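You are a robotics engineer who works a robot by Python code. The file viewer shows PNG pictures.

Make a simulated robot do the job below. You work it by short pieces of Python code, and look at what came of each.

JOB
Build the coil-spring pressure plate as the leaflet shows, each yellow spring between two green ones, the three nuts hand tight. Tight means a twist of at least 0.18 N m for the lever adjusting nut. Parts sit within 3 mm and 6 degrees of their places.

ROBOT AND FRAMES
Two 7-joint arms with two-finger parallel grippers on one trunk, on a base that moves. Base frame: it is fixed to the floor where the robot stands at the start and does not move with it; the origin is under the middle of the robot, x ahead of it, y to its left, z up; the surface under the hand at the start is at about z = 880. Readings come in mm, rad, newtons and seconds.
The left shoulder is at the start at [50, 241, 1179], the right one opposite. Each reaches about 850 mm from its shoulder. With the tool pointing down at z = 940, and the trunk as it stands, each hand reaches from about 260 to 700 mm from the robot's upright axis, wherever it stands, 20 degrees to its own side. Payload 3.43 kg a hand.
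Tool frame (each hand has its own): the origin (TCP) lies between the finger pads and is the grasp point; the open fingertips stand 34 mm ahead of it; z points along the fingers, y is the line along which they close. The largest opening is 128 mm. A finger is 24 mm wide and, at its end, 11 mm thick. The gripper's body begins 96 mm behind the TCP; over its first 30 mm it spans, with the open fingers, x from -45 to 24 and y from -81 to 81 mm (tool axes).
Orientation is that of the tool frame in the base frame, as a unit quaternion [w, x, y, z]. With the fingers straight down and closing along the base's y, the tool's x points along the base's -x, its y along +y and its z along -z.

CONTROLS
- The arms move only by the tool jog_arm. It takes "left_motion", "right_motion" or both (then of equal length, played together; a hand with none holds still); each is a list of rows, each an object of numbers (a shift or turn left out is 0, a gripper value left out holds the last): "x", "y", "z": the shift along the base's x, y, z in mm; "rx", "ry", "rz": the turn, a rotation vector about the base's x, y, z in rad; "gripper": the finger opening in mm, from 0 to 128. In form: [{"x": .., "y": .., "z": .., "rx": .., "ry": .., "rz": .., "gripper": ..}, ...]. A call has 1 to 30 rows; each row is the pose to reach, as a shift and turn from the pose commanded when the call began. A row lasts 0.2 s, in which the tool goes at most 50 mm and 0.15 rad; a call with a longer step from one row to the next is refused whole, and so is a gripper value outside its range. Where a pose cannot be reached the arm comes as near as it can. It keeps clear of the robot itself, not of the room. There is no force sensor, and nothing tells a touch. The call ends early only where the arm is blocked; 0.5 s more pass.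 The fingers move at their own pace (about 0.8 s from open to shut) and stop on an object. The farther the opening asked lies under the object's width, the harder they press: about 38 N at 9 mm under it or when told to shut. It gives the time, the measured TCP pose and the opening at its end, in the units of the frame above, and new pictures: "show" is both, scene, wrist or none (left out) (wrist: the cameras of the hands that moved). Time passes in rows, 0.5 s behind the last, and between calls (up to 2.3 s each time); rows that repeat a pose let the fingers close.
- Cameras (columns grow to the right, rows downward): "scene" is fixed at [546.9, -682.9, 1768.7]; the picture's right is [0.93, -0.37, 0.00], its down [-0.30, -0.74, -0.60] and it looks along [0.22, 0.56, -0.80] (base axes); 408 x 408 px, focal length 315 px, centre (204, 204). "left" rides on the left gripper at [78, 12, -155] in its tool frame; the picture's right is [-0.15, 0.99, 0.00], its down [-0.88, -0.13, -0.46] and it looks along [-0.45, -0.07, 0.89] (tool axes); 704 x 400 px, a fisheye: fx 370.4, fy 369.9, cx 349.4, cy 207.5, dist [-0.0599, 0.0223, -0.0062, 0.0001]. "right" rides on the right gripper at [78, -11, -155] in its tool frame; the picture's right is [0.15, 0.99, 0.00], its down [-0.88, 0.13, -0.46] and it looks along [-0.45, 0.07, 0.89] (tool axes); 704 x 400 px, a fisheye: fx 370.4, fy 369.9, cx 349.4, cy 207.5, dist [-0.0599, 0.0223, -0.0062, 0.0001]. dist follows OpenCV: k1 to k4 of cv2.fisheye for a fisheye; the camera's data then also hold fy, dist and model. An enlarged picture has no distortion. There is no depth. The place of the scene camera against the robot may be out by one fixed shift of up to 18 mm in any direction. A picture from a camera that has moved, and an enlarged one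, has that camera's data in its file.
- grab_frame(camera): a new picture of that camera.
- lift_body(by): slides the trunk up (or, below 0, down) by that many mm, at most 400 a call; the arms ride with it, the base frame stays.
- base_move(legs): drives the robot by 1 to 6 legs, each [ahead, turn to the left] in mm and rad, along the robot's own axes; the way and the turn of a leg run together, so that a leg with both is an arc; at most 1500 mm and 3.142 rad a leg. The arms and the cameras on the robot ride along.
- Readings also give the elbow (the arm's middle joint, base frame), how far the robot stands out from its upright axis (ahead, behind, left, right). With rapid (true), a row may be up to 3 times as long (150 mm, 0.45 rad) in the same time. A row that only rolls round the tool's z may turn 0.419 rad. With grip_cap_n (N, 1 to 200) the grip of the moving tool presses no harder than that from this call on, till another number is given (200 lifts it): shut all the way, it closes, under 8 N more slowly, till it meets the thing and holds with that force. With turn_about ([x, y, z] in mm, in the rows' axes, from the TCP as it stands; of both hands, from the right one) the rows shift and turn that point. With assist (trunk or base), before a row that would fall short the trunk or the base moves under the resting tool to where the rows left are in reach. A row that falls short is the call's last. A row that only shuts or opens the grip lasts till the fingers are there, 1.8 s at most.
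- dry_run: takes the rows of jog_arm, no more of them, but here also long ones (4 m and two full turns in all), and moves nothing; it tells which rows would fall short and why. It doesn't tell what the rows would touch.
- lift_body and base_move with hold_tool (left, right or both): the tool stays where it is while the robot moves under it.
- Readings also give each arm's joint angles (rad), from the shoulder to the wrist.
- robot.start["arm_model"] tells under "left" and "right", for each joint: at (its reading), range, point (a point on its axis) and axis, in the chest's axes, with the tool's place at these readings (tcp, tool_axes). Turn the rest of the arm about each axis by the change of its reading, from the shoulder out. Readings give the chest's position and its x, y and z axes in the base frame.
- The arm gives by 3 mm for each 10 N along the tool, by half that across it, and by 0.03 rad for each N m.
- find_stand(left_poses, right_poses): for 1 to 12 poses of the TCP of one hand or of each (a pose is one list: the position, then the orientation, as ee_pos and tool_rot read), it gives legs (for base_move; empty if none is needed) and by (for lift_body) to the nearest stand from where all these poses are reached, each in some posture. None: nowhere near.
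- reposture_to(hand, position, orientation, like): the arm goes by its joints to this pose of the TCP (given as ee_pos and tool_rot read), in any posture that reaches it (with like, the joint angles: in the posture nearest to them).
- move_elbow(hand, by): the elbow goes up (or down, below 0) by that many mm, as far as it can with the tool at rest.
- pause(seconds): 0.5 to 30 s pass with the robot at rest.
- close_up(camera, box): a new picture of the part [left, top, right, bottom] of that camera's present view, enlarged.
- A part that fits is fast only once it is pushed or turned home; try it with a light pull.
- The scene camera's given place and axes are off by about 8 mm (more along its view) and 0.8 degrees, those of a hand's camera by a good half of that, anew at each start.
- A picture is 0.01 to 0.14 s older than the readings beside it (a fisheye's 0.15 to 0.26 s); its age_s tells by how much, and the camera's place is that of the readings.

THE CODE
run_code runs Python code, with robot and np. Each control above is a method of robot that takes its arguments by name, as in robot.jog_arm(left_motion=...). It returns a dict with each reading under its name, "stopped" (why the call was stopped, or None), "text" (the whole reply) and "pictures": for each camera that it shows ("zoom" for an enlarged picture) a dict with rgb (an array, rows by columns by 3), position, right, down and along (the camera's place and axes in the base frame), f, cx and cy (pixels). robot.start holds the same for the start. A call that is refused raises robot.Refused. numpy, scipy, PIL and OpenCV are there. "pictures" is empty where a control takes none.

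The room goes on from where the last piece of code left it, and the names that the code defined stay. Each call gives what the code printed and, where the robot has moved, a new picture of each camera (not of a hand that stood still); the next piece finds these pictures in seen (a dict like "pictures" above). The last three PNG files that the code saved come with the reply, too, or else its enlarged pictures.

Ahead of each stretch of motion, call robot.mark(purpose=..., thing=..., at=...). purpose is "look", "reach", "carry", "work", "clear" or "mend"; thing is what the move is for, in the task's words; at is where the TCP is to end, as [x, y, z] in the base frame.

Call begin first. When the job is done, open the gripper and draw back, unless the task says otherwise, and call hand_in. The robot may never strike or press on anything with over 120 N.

Request:
begin()

```text
The code runs in /workdir/runs/start0.
clock: 0.0
left_ee_pos: [459.4, 215.8, 1192.9]
left_tool_rot: [0.0, 0.0, 1.0, 0.001]
left_width: 128.0
left_joint angles: [2.18, 0.66, -1.662, 1.459, -1.114, 1.899, -2.288]
left_elbow: [260.9, 416.2, 1325.0]
right_ee_pos: [476.4, -175.5, 1133.6]
right_tool_rot: [0.0, 0.0, 1.0, 0.0]
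right_width: 127.9
right_joint angles: [1.904, 0.597, -1.443, 1.508, -1.302, 1.895, -2.166]
right_elbow: [300.5, -398.1, 1264.9]
trunk travel left (down, up): [-350.0, 51.0]
robot x, y, heading: [1.5, 2.8, 0.001]
stands out: [524.0, 280.0, 481.0, 465.0]
chest position: [-0.4, 0.5, 1179.1]
chest axes: [[1.0, 0.0, 0.0], [0.0, 1.0, 0.0], [0.0, 0.0, 1.0]]
at 0 s; pictures: scene, right, left
```

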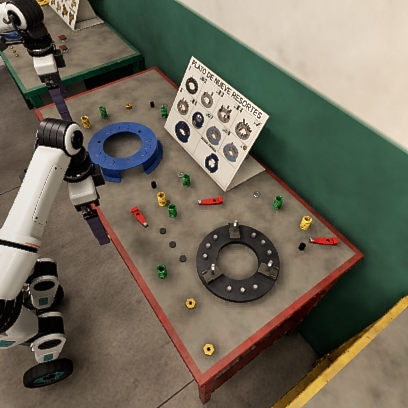

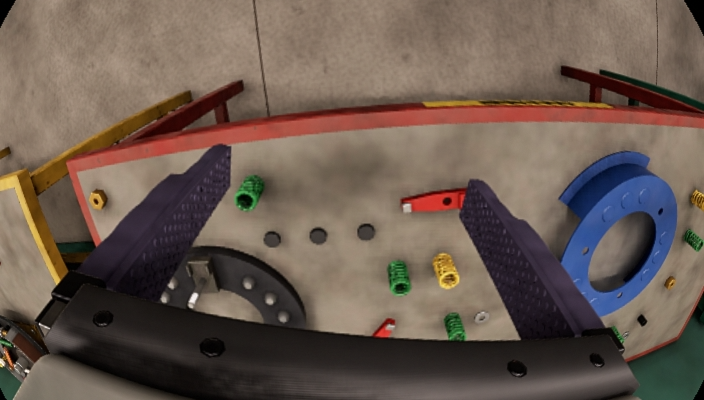

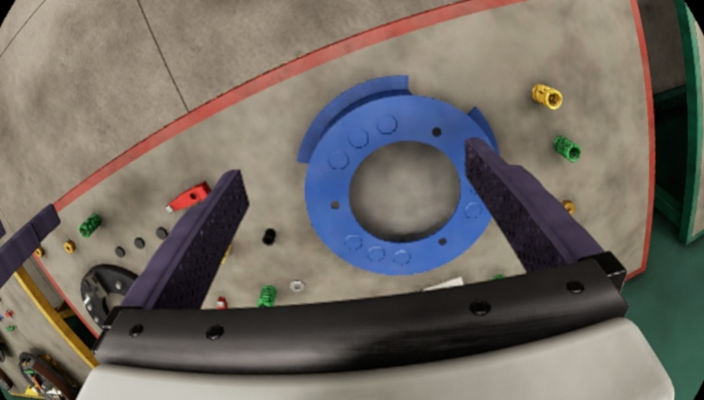

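```python
import os, json
print(os.getcwd(), os.listdir('.'))
print(robot.start.keys())
for k,v in robot.start['pictures'].items():
    print(k, {a:(b if a!='rgb' else b.shape) for a,b in v.items()})
print(robot.start['arm_model'])
from PIL import Image
def save(p,name,scale=1):
    im=Image.fromarray(p['rgb'] if isinstance(p,dict) else p)
    if scale!=1: im=im.resize((int(im.width*scale),int(im.height*scale)),Image.LANCZOS)
    im.save(name)
z=robot.close_up(camera='scene',box=[160,50,280,195])
print(z['text'])
print(z['pictures']['zoom']['rgb'].shape)
save(z['pictures']['zoom'],'leaf.png')
```

```text
/workdir/runs/start0 ['now.json', '.link', '.new', '.mark', '.shown', 'printed.txt', 'pics']
dict_keys(['stopped', 'text', 'clock', 'left_ee_pos', 'left_tool_rot', 'left_width', 'left_joint angles', 'left_elbow', 'right_ee_pos', 'right_tool_rot', 'right_width', 'right_joint angles', 'right_elbow', 'trunk travel left (down, up)', 'robot x, y, heading', 'stands out', 'chest position', 'chest axes', 'pictures', 'arm_model'])
scene {'position': array([ 546.9, -682.9, 1768.7]), 'right': array([ 0.9289, -0.3703,  0.    ]), 'down': array([-0.2966, -0.7441, -0.5986]), 'along': array([ 0.2217,  0.556 , -0.8011]), 'f': 314.8, 'cx': 204.0, 'cy': 204.0, 'age_s': 0.098, 'rgb': (408, 408, 3)}
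right {'position': array([ 399.6, -188.1, 1289. ]), 'right': array([-1.472e-01,  9.891e-01,  2.000e-04]), 'down': array([0.8802, 0.1309, 0.4561]), 'along': array([ 0.4511,  0.0673, -0.8899]), 'f': 370.4, 'cx': 349.4, 'cy': 207.5, 'fy': 369.9, 'dist': array([-0.0599,  0.0223, -0.0062,  0.0001]), 'model': 'fisheye', 'age_s': 0.243, 'rgb': (400, 704, 3)}
left {'position': array([ 384.1,  227.7, 1348.3]), 'right': array([0.1449, 0.9894, 0.0012]), 'down': array([ 0.8812, -0.1296,  0.4546]), 'along': array([ 0.45  , -0.0649, -0.8907]), 'f': 370.4, 'cx': 349.4, 'cy': 207.5, 'fy': 369.9, 'dist': array([-0.0599,  0.0223, -0.0062,  0.0001]), 'model': 'fisheye', 'age_s': 0.199, 'rgb': (400, 704, 3)}
{'left': {'at': [2.17939, 0.66026, -1.66225, 1.4584, -1.113, 1.89962, -2.28778], 'range': [[-1.15192, 2.96706], [-0.40143, 2.56563], [-2.56563, 2.56563], [0.03491, 2.51327], [-2.86234, 2.86234], [-2.00713, 2.00713], [-3.00197, 3.00197]], 'point': [[50.0, 176.7, 0.0], [50.0, 241.1, 0.0], [110.3, 298.2, 42.0], [262.0, 415.5, 145.5], [333.3, 361.0, 184.9], [460.3, 215.6, 250.8], [460.3, 215.6, 195.8]], 'axis': [[0.0, -1.0, 0.0], [-0.5718, 0.0, 0.8204], [-0.648, -0.6133, -0.4516], [0.5234, 0.0722, -0.849], [-0.6225, 0.7128, -0.3231], [0.7533, 0.6577, -0.0003], [0.0001, 0.0004, 1.0]], 'slides': [False, False, False, False, False, False, False], 'tcp': [460.3, 215.5, 14.8], 'tool_axes': [[-1.0, -0.0007, 0.0001], [-0.0007, 1.0, -0.0004], [-0.0001, -0.0004, -1.0]]}, 'right': {'at': [1.90415, 0.59638, -1.44251, 1.50831, -1.30236, 1.8956, -2.16683], 'range': [[-1.15192, 2.96706], [-0.40143, 2.56563], [-2.56563, 2.56563], [0.03491, 2.51327], [-2.86234, 2.86234], [-2.00713, 2.00713], [-3.00197, 3.00197]], 'point': [[50.0, -176.8, 0.0], [50.0, -241.2, 0.0], [122.7, -293.4, 25.2], [302.0, -398.9, 90.0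], [368.2, -335.8, 125.7], [476.8, -175.9, 190.9], [476.8, -175.9, 135.9]], 'axis': [[0.0, -1.0, 0.0], [0.3272, 0.0, -0.9449], [0.7818, -0.5617, 0.2707], [-0.3924, -0.1058, 0.9137], [0.5324, 0.7839, 0.3194], [-0.8273, 0.5618, 0.0], [0.0002, 0.0003, -1.0]], 'slides': [False, False, False, False, False, False, False], 'tcp': [476.8, -175.9, -45.1], 'tool_axes': [[-1.0, 0.0006, -0.0002], [0.0006, 1.0, 0.0003], [0.0002, 0.0003, -1.0]]}}
2.81 times; it has an f, cx and cy of its own
(408, 408, 3)
at 0 s; pictures: leaf.png
```

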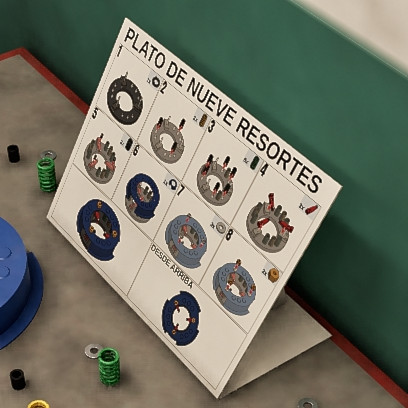

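```python
def zoom(cam,box,name=None,scale=2):
    z=robot.close_up(camera=cam,box=[float(b) for b in box])['pictures']['zoom']
    if name: save(z,name,scale)
    return z
z=zoom('scene',[175,65,235,125],'a.png')
z=zoom('scene',[208,82,268,142],'b.png')
z=zoom('scene',[170,105,245,180],'c.png')
```

```text
at 0 s; pictures: a.png, b.png, c.png
```

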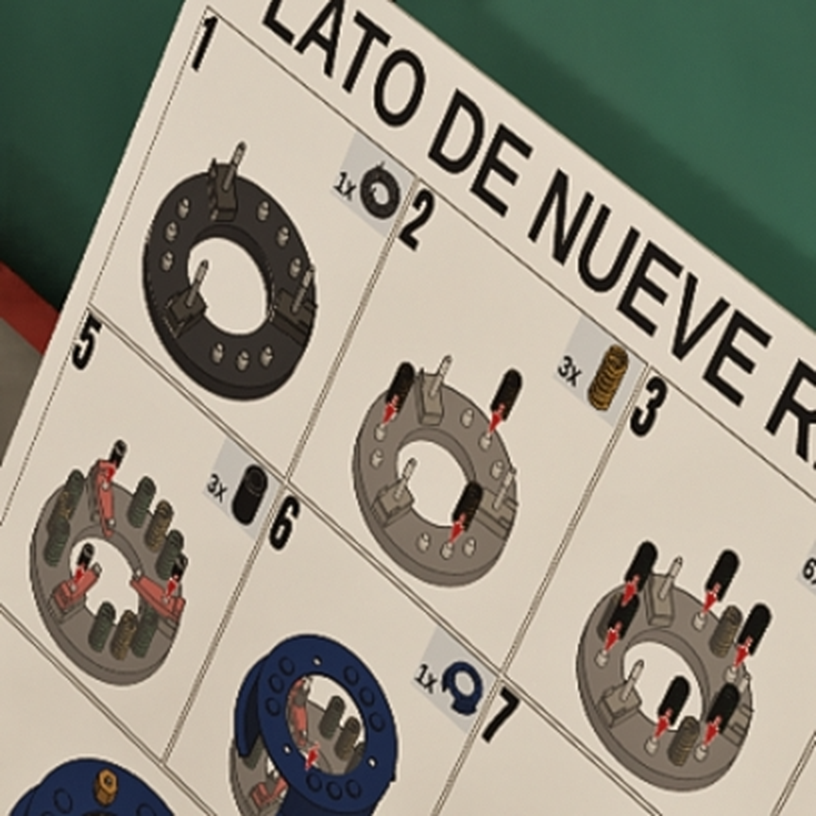

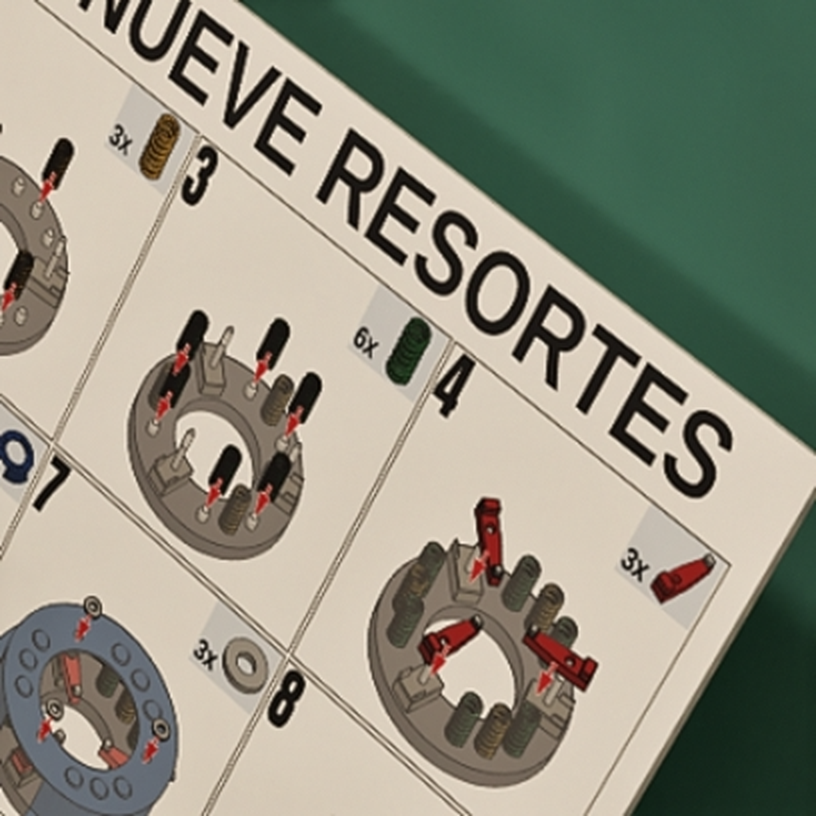

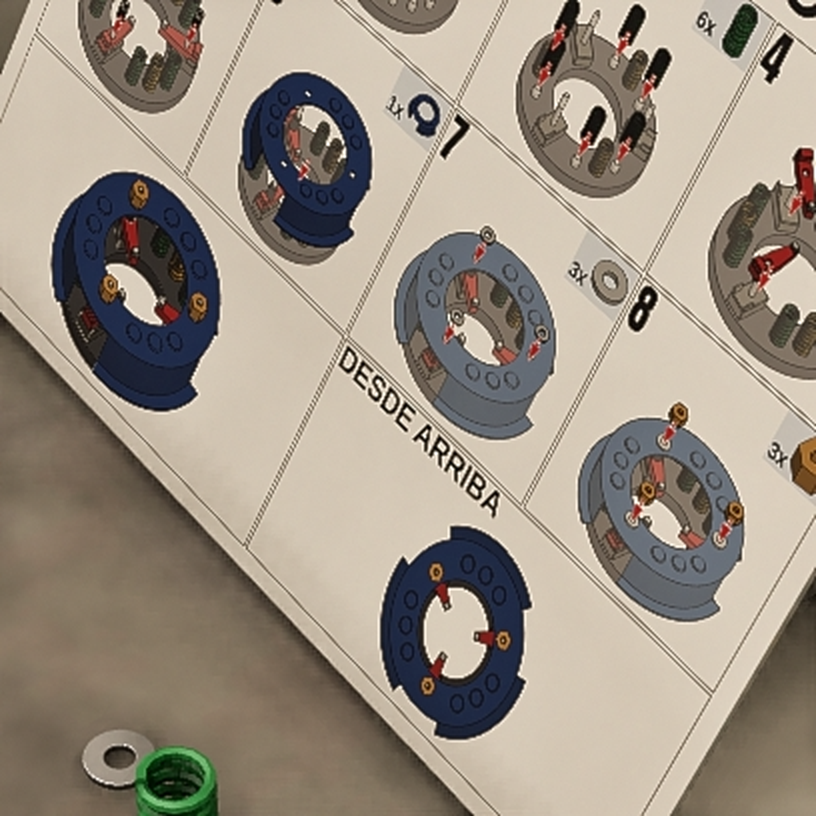

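```python
z=zoom('scene',[190,210,290,310],'a.png')
z=zoom('scene',[70,85,180,195],'b.png')
z=zoom('scene',[125,165,235,285],'c.png')
```

```text
at 0 s; pictures: a.png, b.png, c.png
```

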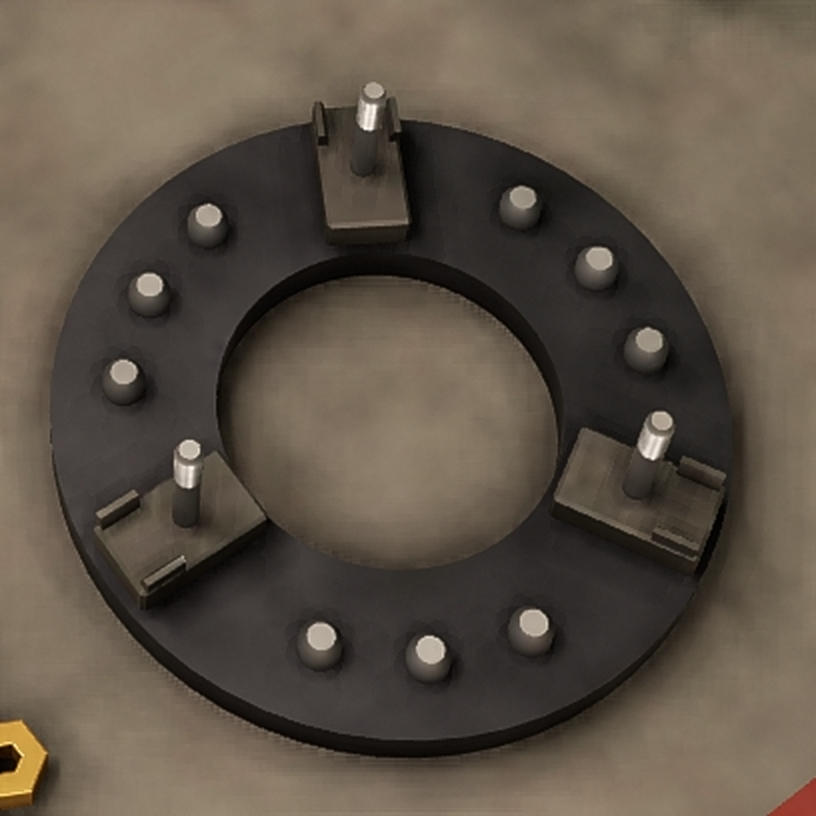

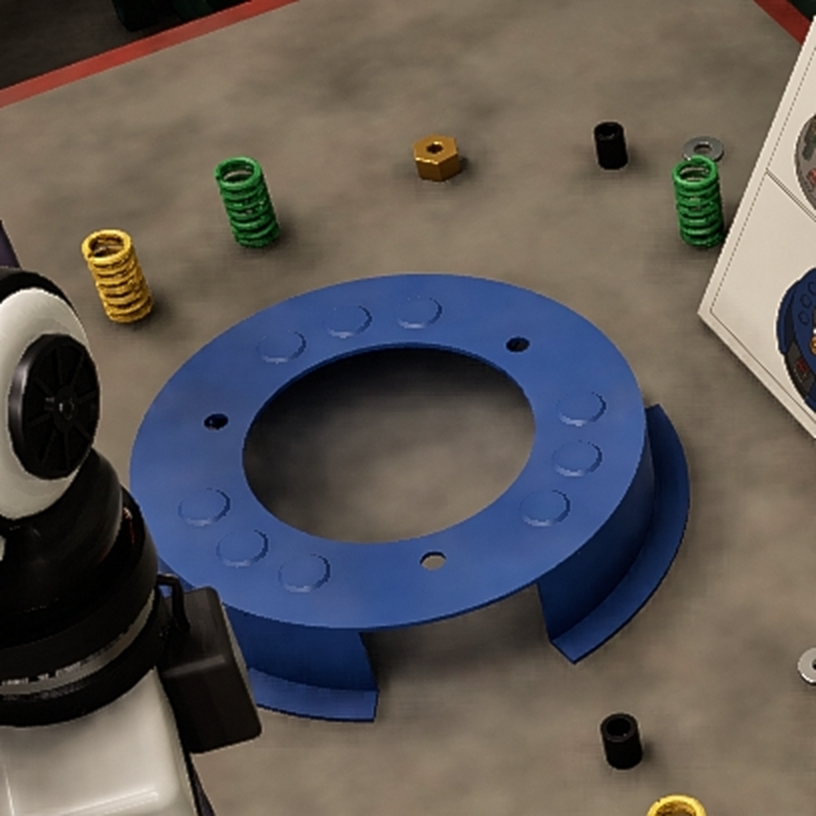

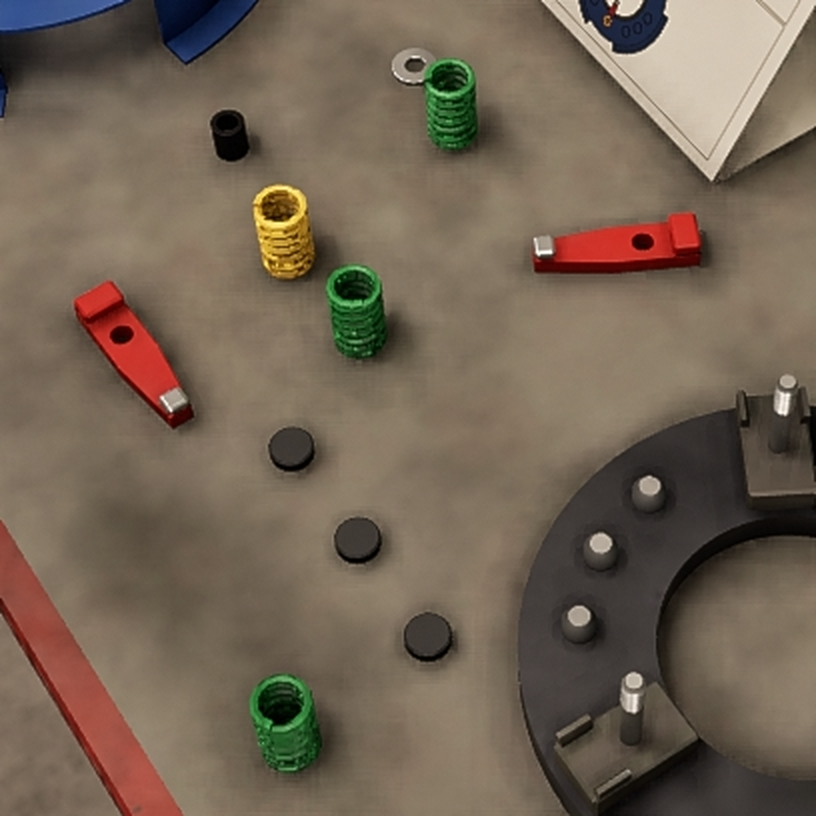

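```python
z=zoom('scene',[245,175,345,275],'a.png')
z=zoom('scene',[145,255,255,365],'b.png')
z=zoom('scene',[40,40,380,408],'c.png',2.5)
```

```text
at 0 s; pictures: a.png, b.png, c.png
```

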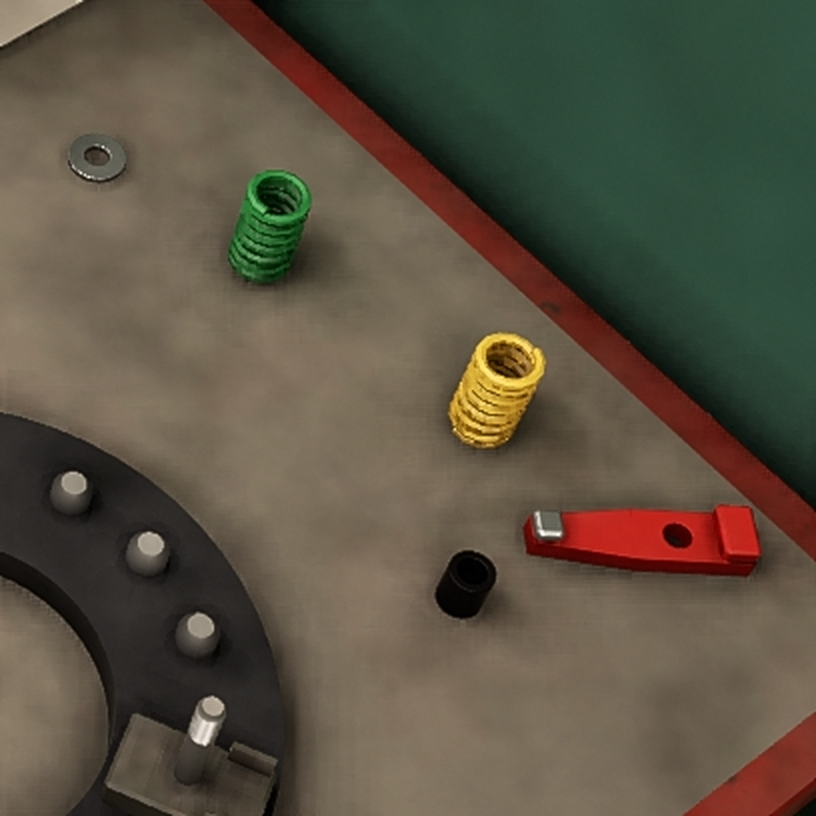

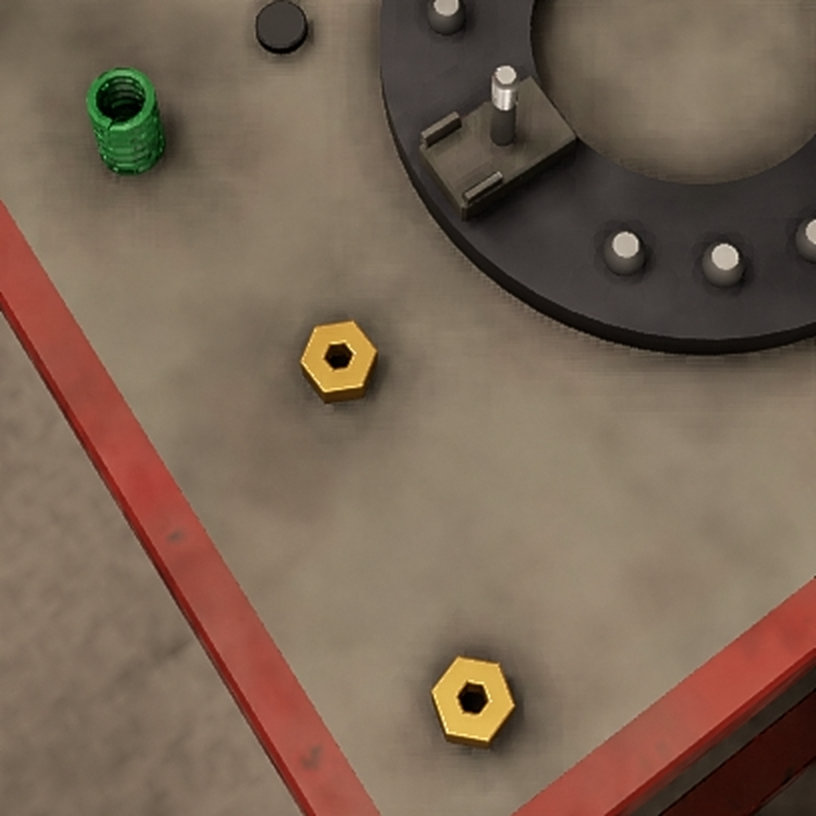

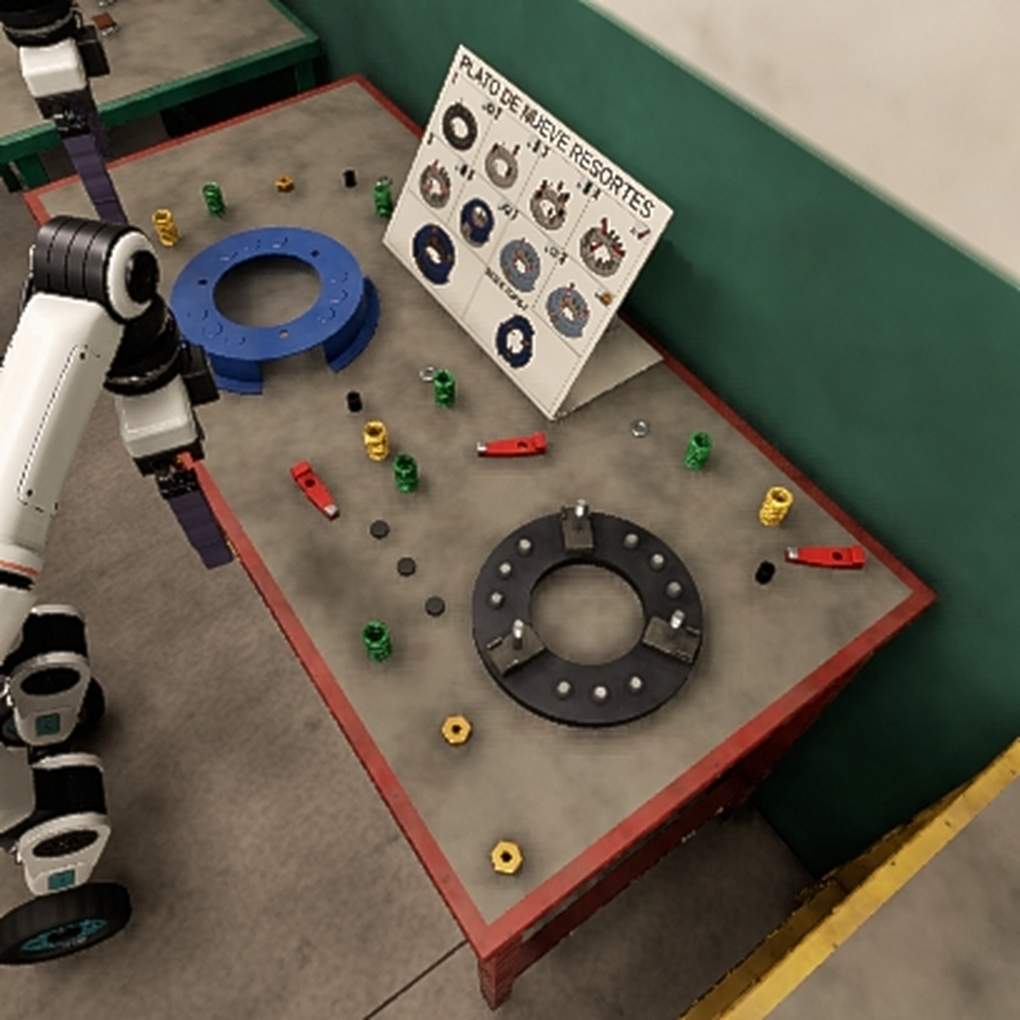

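```python
import cv2, pickle
from scipy.spatial.transform import Rotation as Rot
from scipy.optimize import least_squares
np.set_printoptions(precision=2,suppress=True,linewidth=160)
def camR(p): return np.array([p['right'],p['down'],p['along']],float).T  # cam->base
def ray_c(p,u,v):
    if p.get('model')=='fisheye':
        x=(u-p['cx'])/p['f']; y=(v-p['cy'])/p['fy']; td=np.hypot(x,y); k=p['dist']; t=td
        for i in range(20):
            t=td/(1+k[0]*t**2+k[1]*t**4+k[2]*t**6+k[3]*t**8)
        s=np.sin(t)/max(td,1e-9)
        return np.array([x*s,y*s,np.cos(t)])
    d=np.array([(u-p['cx'])/p['f'],(v-p['cy'])/p.get('fy',p['f']),1.]); return d/np.linalg.norm(d)
def ray(p,u,v):
    d=camR(p)@ray_c(p,u,v); return np.array(p['position'],float),d/np.linalg.norm(d)
def onz(p,u,v,z):
    o,d=ray(p,u,v); return o+d*(z-o[2])/d[2]
def proj(p,X):
    X=np.atleast_2d(np.array(X,float)); c=(X-p['position'])@np.linalg.inv(camR(p)).T
    if p.get('model')=='fisheye':
        r=np.hypot(c[:,0],c[:,1]); t=np.arctan2(r,c[:,2]); k=p['dist']
        td=t*(1+k[0]*t**2+k[1]*t**4+k[2]*t**6+k[3]*t**8); s=td/np.maximum(r,1e-9)
        return np.c_[p['cx']+p['f']*c[:,0]*s,p['cy']+p['fy']*c[:,1]*s]
    return np.c_[p['cx']+p['f']*c[:,0]/c[:,2],p['cy']+p.get('fy',p['f'])*c[:,1]/c[:,2]]
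S=robot.start['pictures']['scene']
zz=zoom('scene',[40,40,380,408])
print({a:b for a,b in zz.items() if a!='rgb'})
pts={'Y1':(167,240),'G1':(214,210),'N1':(285,187),'S1':(350,183),'G2':(383,212),'cover':(272,305),'W2':(429,374),'G3':(445,400),'S2':(354,406),'Y2':(378,453),'G4':(406,485),'L1':(315,492),'L2':(513,448),'W3':(640,428),'G6':(696,463),'Y3':(772,518),'L3':(825,558),'S3':(763,577),'plate':(588,618),'G5':(378,653),'N2':(456,732),'N3':(506,859),'c1':(487,957),'c2':(937,598),'c3':(358,75),'c4':(22,197),'lf1':(383,243),'lf2':(553,418),'lf3':(667,360)}
for k,(u,v) in pts.items(): print(k,onz(zz,u/2.5,v/2.5,880))
z=zoom('right',[140,150,340,350],'a.png',1.5)
print({a:(b if a!='rgb' else b.shape) for a,b in z.items()})
z=zoom('right',[340,160,540,360],'b.png',1.5)
z=zoom('left',[280,60,600,300],'c.png',1.5)
```

```text
{'position': array([ 546.9, -682.9, 1768.7]), 'right': array([ 0.93, -0.37,  0.  ]), 'down': array([-0.3 , -0.74, -0.6 ]), 'along': array([ 0.22,  0.56, -0.8 ]), 'f': 349.0, 'cx': 197.3, 'cy': 181.8, 'age_s': 0.098}
Y1 [475.25 509.48 880.  ]
G1 [557.44 556.14 880.  ]
N1 [677.74 572.67 880.  ]
S1 [780.32 543.33 880.  ]
G2 [808.39 450.65 880.  ]
cover [593.93 306.14 880.  ]
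W2 [762.16  93.86 880.  ]
G3 [766.67  42.01 880.  ]
S2 [650.99  76.91 880.  ]
Y2 [657.43  -9.56 880.  ]
G4 [674.95 -69.89 880.  ]
L1 [567.51 -38.36 880.  ]
L2 [820.14 -65.82 880.  ]
W3 [986.13 -96.82 880.  ]
G6 [1025.61 -173.31  880.  ]
Y3 [1069.69 -279.37  880.  ]
L3 [1096.88 -349.75  880.  ]
S3 [1016.02 -344.5   880.  ]
plate [ 806.71 -316.68  880.  ]
G5 [ 576.79 -269.86  880.  ]
N2 [ 625.52 -382.5   880.  ]
N3 [ 627.45 -513.49  880.  ]
c1 [ 581.2 -582.   880. ]
c2 [1184.47 -440.57  880.  ]
c3 [886.64 857.15 880.  ]
c4 [272.97 705.59 880.  ]
lf1 [785.63 378.08 880.  ]
lf2 [887.83 -39.59 880.  ]
lf3 [1076.56   -3.52  880.  ]
{'position': array([ 399.6, -188.1, 1289. ]), 'right': array([-0.15,  0.99,  0.  ]), 'down': array([0.88, 0.13, 0.46]), 'along': array([ 0.45,  0.07, -0.89]), 'f': 1046.3, 'cx': 730.5, 'cy': 197.4, 'age_s': 0.243, 'rgb': (704, 704, 3)}
at 0 s; pictures: a.png, b.png, c.png
```

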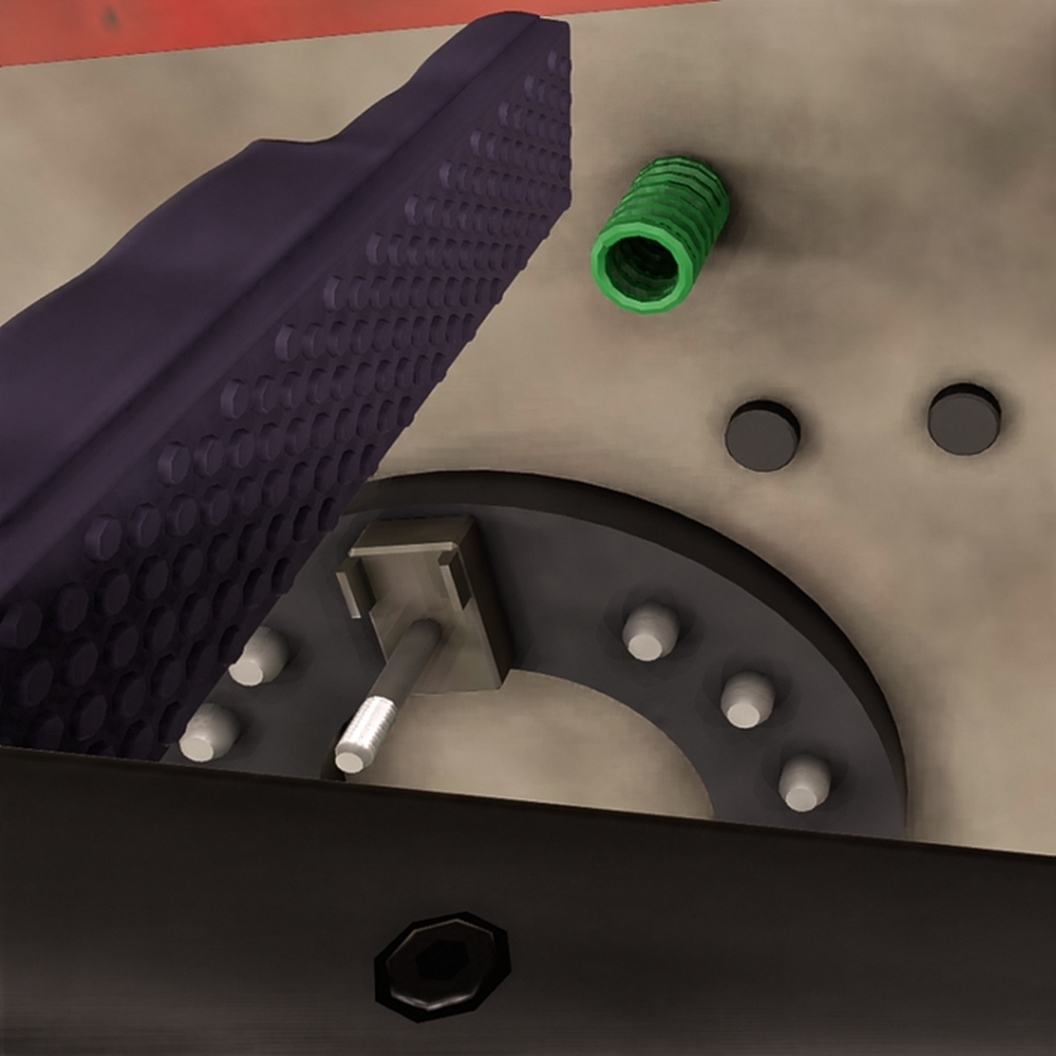

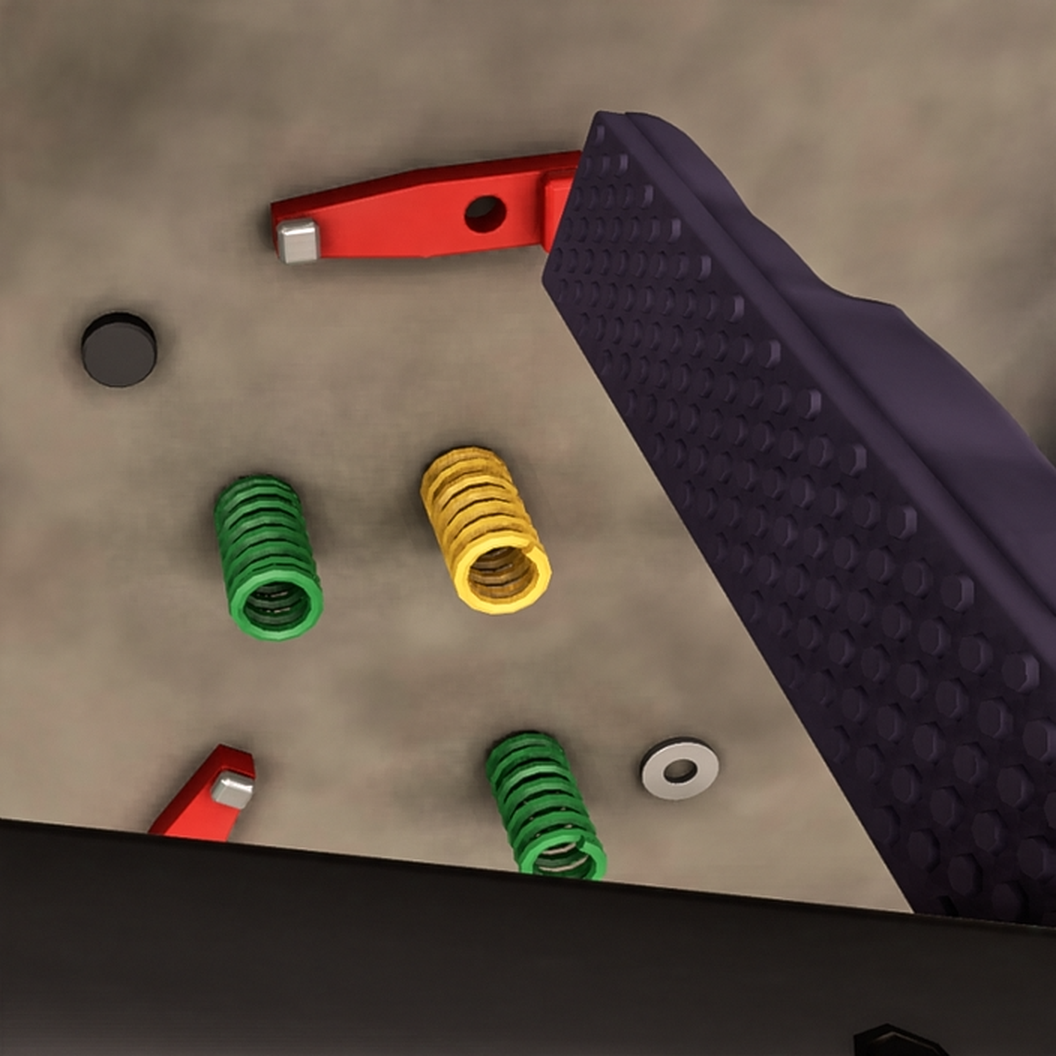

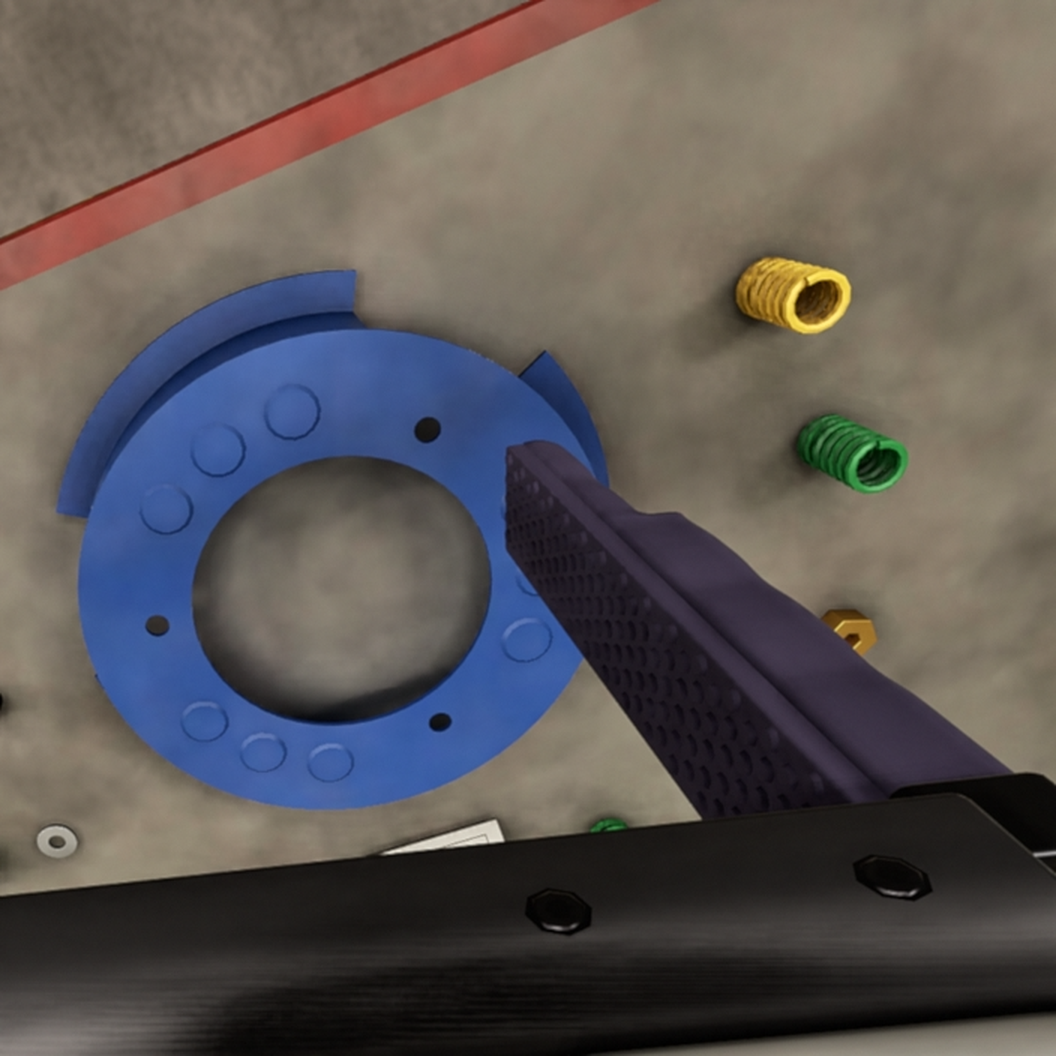

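```python
z=zoom('scene',[0,190,218,408],'a.png',2)
z=zoom('scene',[190,220,408,408],'b.png',2)
z=zoom('right',[0,0,704,400],'c.png',1.8)
def qdown(yaw):
    R=Rot.from_euler('z',yaw)*Rot.from_quat([0,1,0,0])
    q=R.as_quat(); return [q[3],q[0],q[1],q[2]]
for nm,P in [('L3',[1097,-350,915]),('Y3',[1070,-279,930]),('plate',[807,-317,950]),('W3',[986,-97,915])]:
    r=robot.find_stand(right_poses=[P+qdown(0.23)])
    print(nm,r['text'])
```

```text
L3 legs: [[0.0, -0.785], [424.3, 0.0], [0.0, 1.833]]
by: -100.0
Y3 legs: [[0.0, -0.785], [424.3, 0.0], [0.0, 2.356]]
by: 0.0
plate legs: [[0.0, -0.244], [309.2, 0.0], [0.0, 0.244]]
by: 0.0
W3 legs: [[0.0, -0.785], [424.3, 0.0], [0.0, 2.356]]
by: 0.0
at 0 s; pictures: scene, a.png, b.png, c.png
```

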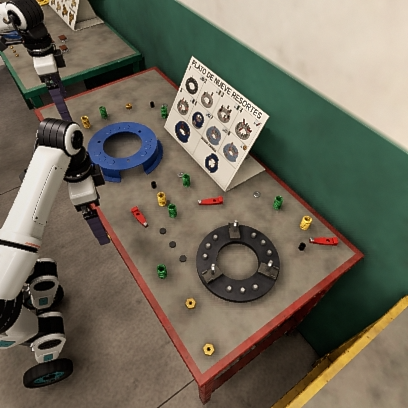

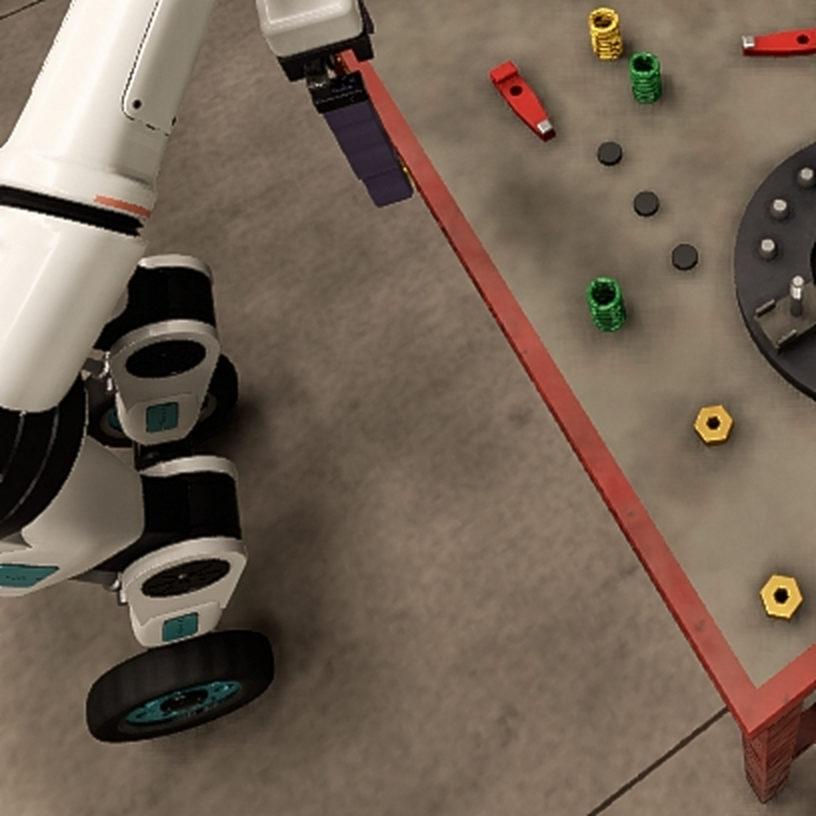

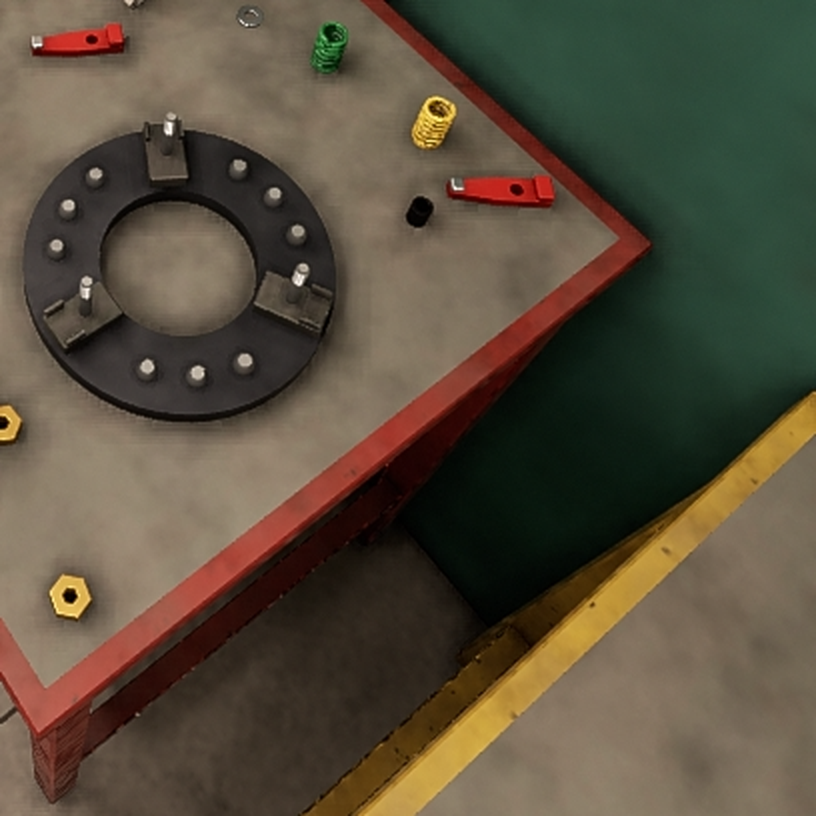

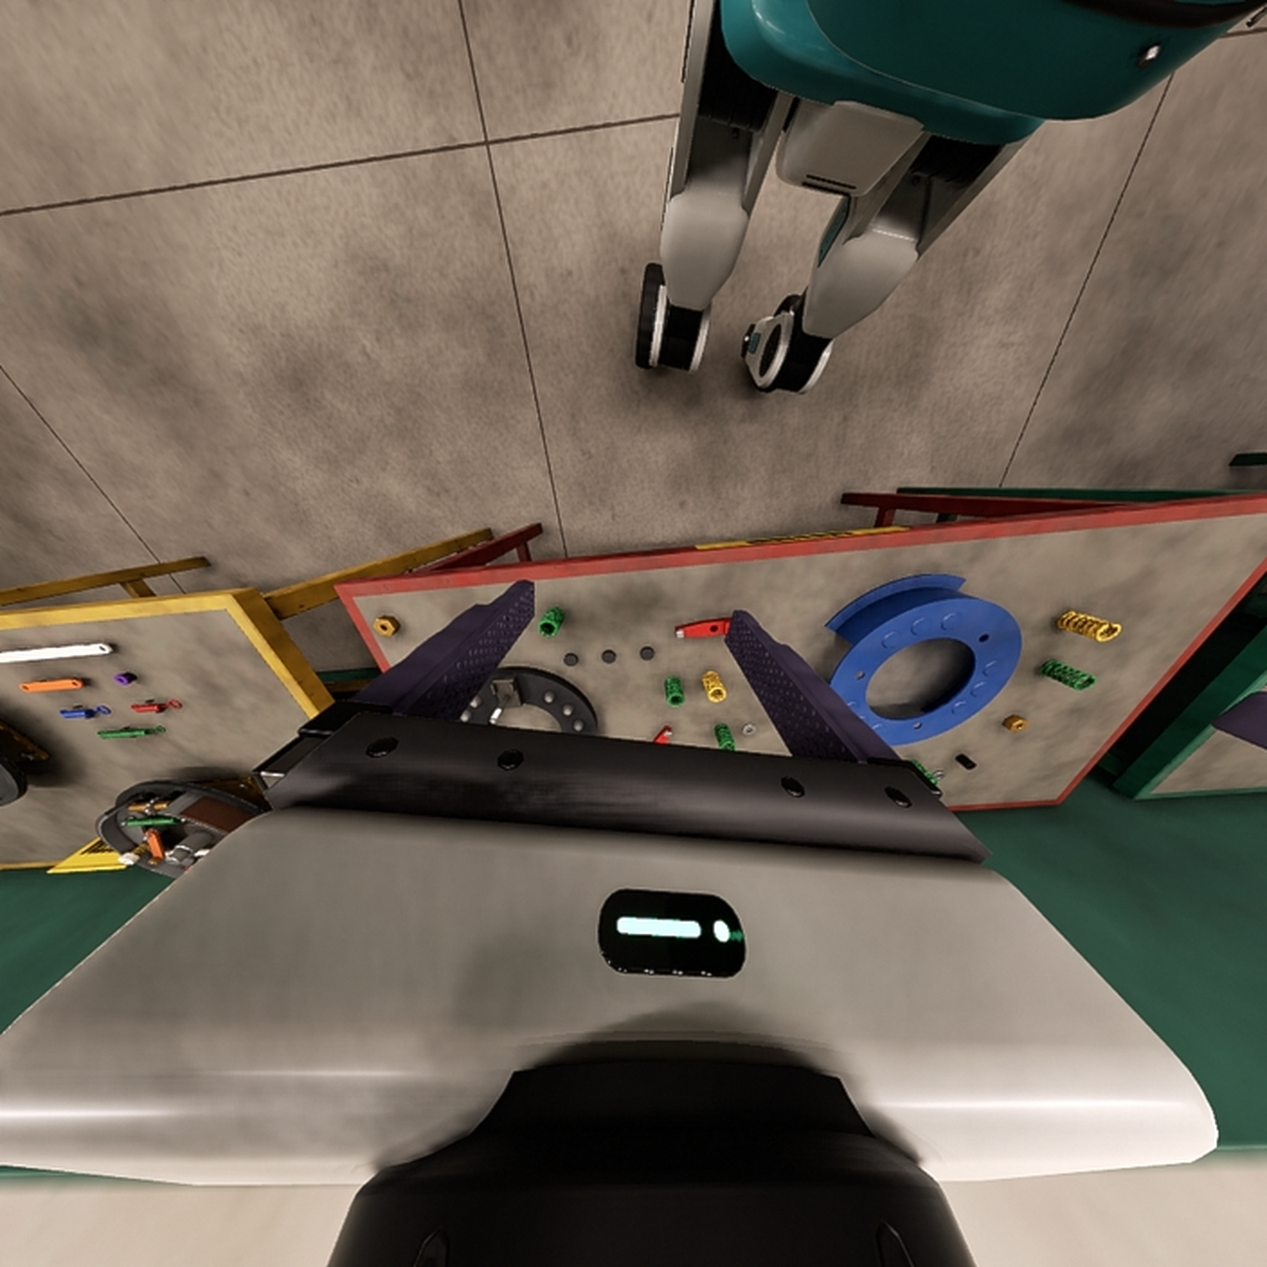

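```python
import time
zl=zoom('left',[0,0,704,400],'a.png',1.6)
zr=zoom('right',[0,0,704,400])
for z in (zl,zr): print({a:(b if a!='rgb' else b.shape) for a,b in z.items()})
AM=robot.start['arm_model']
def fk(side,q,full=False):
    m=AM[side]; R=np.eye(3); t=np.zeros(3); pts=[];axs=[]
    for i in range(7):
        p=np.array(m['point'][i]); a=np.array(m['axis'][i]); a=a/np.linalg.norm(a)
        pts.append(R@p+t); axs.append(R@a)
        Ri=Rot.from_rotvec(a*(q[i]-m['at'][i])).as_matrix()
        t=t+R@(p-Ri@p); R=R@Ri
    P=R@np.array(m['tcp'])+t; Rt=R@np.array(m['tool_axes']).T
    return (P,Rt,np.array(pts),np.array(axs)) if full else (P,Rt)
print(fk('right',np.zeros(7),True))
print(os.listdir('pics'))
print(open('now.json').read()[:1500])
```

```text
{'position': array([ 384.1,  227.7, 1348.3]), 'right': array([0.14, 0.99, 0.  ]), 'down': array([ 0.88, -0.13,  0.45]), 'along': array([ 0.45, -0.06, -0.89]), 'f': 164.1, 'cx': 351.9, 'cy': 351.9, 'age_s': 0.199, 'rgb': (704, 704, 3)}
{'position': array([ 399.6, -188.1, 1289. ]), 'right': array([-0.15,  0.99,  0.  ]), 'down': array([0.88, 0.13, 0.46]), 'along': array([ 0.45,  0.07, -0.89]), 'f': 164.1, 'cx': 351.9, 'cy': 351.9, 'age_s': 0.243, 'rgb': (704, 704, 3)}
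(array([  49.91, -241.27, -846.06]), array([[-1., -0., -0.],
       [-0.,  1., -0.],
       [ 0., -0., -1.]]), array([[  50.  , -176.8 ,    0.  ],
       [  50.  , -241.2 ,    0.  ],
       [  50.02, -241.17,  -92.98],
       [  69.98, -241.2 , -309.96],
       [  49.97, -241.17, -406.07],
       [  49.93, -241.19, -610.06],
       [  49.95, -241.19, -665.06]]), array([[ 0., -1.,  0.],
       [-1.,  0., -0.],
       [-0., -0., -1.],
       [ 0., -1.,  0.],
       [ 0., -0., -1.],
       [ 0., -1.,  0.],
       [-0., -0., -1.]]))
['011_zoom.png', '001_scene.png', '001_right.png', '007_zoom.json', '024_zoom.json', '012_zoom.json', '004_zoom.png', '013_zoom.json', '023_scene.png', '008_zoom.png', '000_scene.png', '003_zoom.json', '017_zoom.json', '005_zoom.png', '000_left.json', '001_right.json', '000_left.png', '015_zoom.json', '002_zoom.json', '018_zoom.png', '000_scene.json', '012_zoom.png', '023_right.png', '011_zoom.json', '007_zoom.png', '010_zoom.json', '014_zoom.json', '008_zoom.json', '009_zoom.png', '025_zoom.json', '000_right.png', '023_left.json', '014_zoom.png', '016_zoom.json', '023_left.png', '001_left.png', '016_zoom.png', '023_scene.json', '001_left.json', '018_zoom.json', '023_right.json', '006_zoom.json', '006_zoom.png', '004_zoom.json', '024_zoom.png', '010_zoom.png', '013_zoom.png', '025_zoom.png', '003_zoom.png', '017_zoom.png', '009_zoom.json', '002_zoom.png', '005_zoom.json', '015_zoom.png', '001_scene.json', '000_right.json']
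{"scene": "pics/023_scene", "right": "pics/023_right", "left": "pics/023_left"}
at 0 s; pictures: a.png
```

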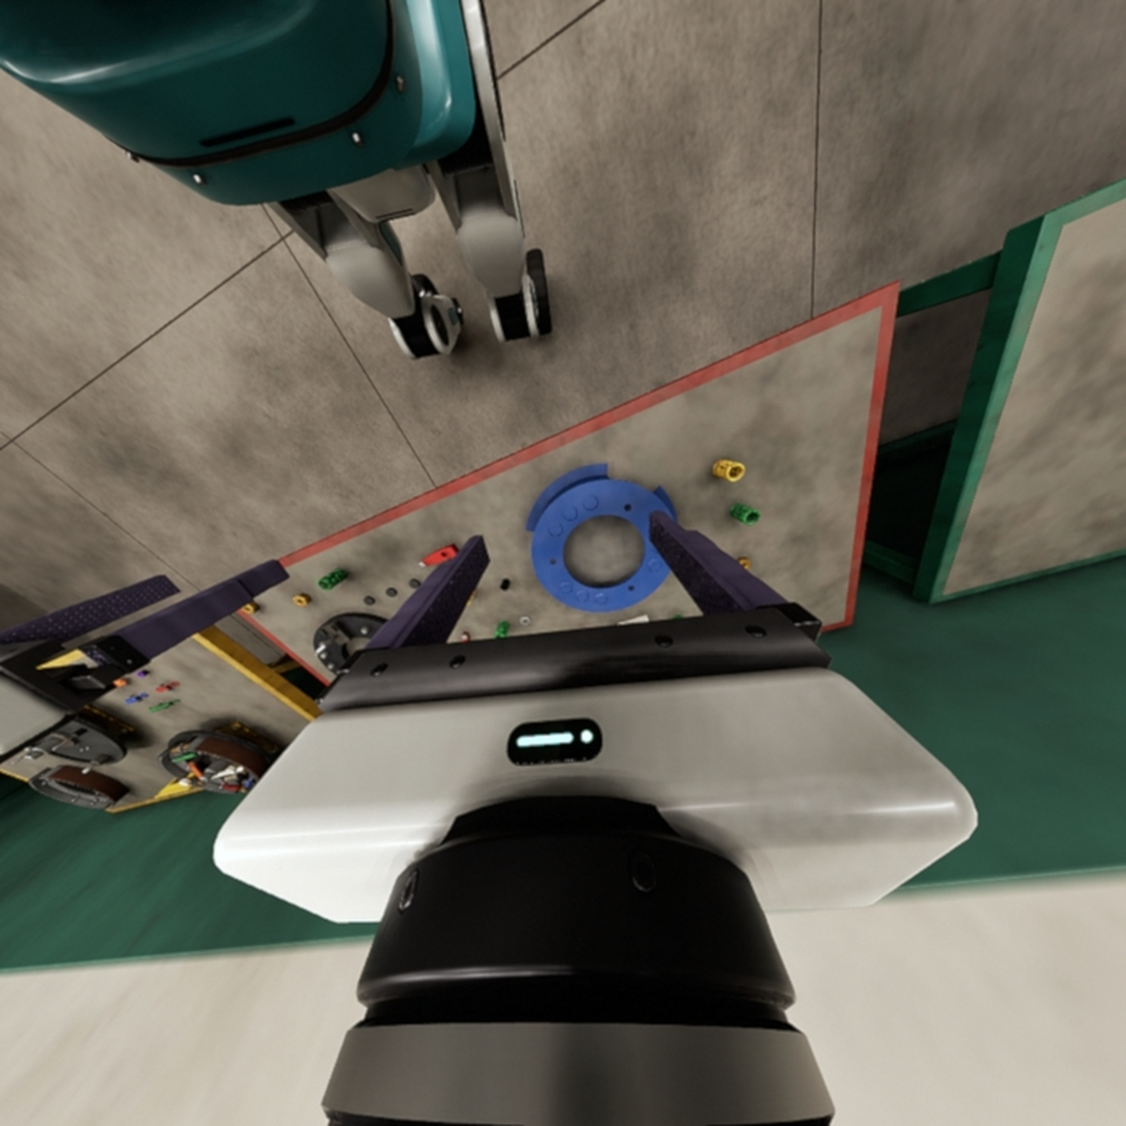

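```python
for nm,(u,v) in {'thighR':(683,80),'thighR top':(692,0),'wheelR':(637,330),'hipL':(1040,130),'chestL':(1267,10)}.items():
    print(nm,[onz(zr,u/1.8,v/1.8,z) for z in (80,500,700,880,1000)])
for nm,(u,v) in {'thighL':(500,130),'thighL top':(482,0),'wheelL':(551,300)}.items():
    print(nm,[onz(zl,u/1.6,v/1.6,z) for z in (80,500,700,880,1000)])
print('edge R',[onz(zr,u/1.8,v/1.8,880) for u,v in [(335,583),(700,549),(1267,495),(255,589),(0,610)]])
print('edge L',[onz(zl,u/1.6,v/1.6,880) for u,v in [(899,282),(290,558),(853,627),(1008,231),(1126,180)]])
print('legs',[onz(zr,u/1.8,v/1.8,0) for u,v in [(541,525),(842,495),(490,530),(898,490)]])
```

```text
thighR [array([-447.85, -196.37,   80.  ]), array([-153.45, -193.5 ,  500.  ]), array([ -13.26, -192.13,  700.  ]), array([ 112.91, -190.9 ,  880.  ]), array([ 197.03, -190.08, 1000.  ])]
thighR top [array([-549.  , -199.26,   80.  ]), array([-219.46, -195.38,  500.  ]), array([ -62.54, -193.54,  700.  ]), array([  78.69, -191.88,  880.  ]), array([ 172.85, -190.77, 1000.  ])]
wheelR [array([  -5.21, -237.21,   80.  ]), array([ 135.42, -220.15,  500.  ]), array([ 202.38, -212.02,  700.  ]), array([ 262.65, -204.71,  880.  ]), array([ 302.83, -199.84, 1000.  ])]
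hipL [array([-508.19,  686.34,   80.  ]), array([-192.83,  382.56,  500.  ]), array([-42.66, 237.91, 700.  ]), array([ 92.5 , 107.72, 880.  ]), array([ 182.6 ,   20.93, 1000.  ])]
chestL [array([-724.71, 1060.4 ,   80.  ]), array([-334.13,  626.68,  500.  ]), array([-148.14,  420.14,  700.  ]), array([ 19.25, 234.26, 880.  ]), array([ 130.84,  110.34, 1000.  ])]
thighL [array([-418.39,  159.13,   80.  ]), array([-152.64,  181.84,  500.  ]), array([-26.1 , 192.65, 700.  ]), array([ 87.79, 202.38, 880.  ]), array([ 163.72,  208.87, 1000.  ])]
thighL top [array([-624.86,  164.92,   80.  ]), array([-290.74,  185.71,  500.  ]), array([-131.64,  195.61,  700.  ]), array([ 11.56, 204.52, 880.  ]), array([ 107.02,  210.46, 1000.  ])]
wheelL [array([-29.93, 246.13,  80.  ]), array([107.18, 240.03, 500.  ]), array([172.47, 237.12, 700.  ]), array([231.23, 234.51, 880.  ]), array([ 270.4 ,  232.76, 1000.  ])]
edge R [array([ 589.56, -591.34,  880.  ]), array([466.29, -86.74, 880.  ]), array([296.86, 600.66, 880.  ]), array([ 616.02, -708.36,  880.  ]), array([  707.28, -1099.31,   880.  ])]
edge L [array([279.32, 683.76, 880.  ]), array([ 530.93, -339.72,  880.  ]), array([880.1 , 826.84, 880.  ]), array([250.09, 795.88, 880.  ]), array([225.66, 905.57, 880.  ])]
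legs [array([ 611.81, -541.9 ,    0.  ]), array([323.3 , 634.72,   0.  ]), array([ 662.87, -751.48,    0.  ]), array([274.17, 843.99,   0.  ])]
at 0 s; pictures: none, as the robot has not moved
```

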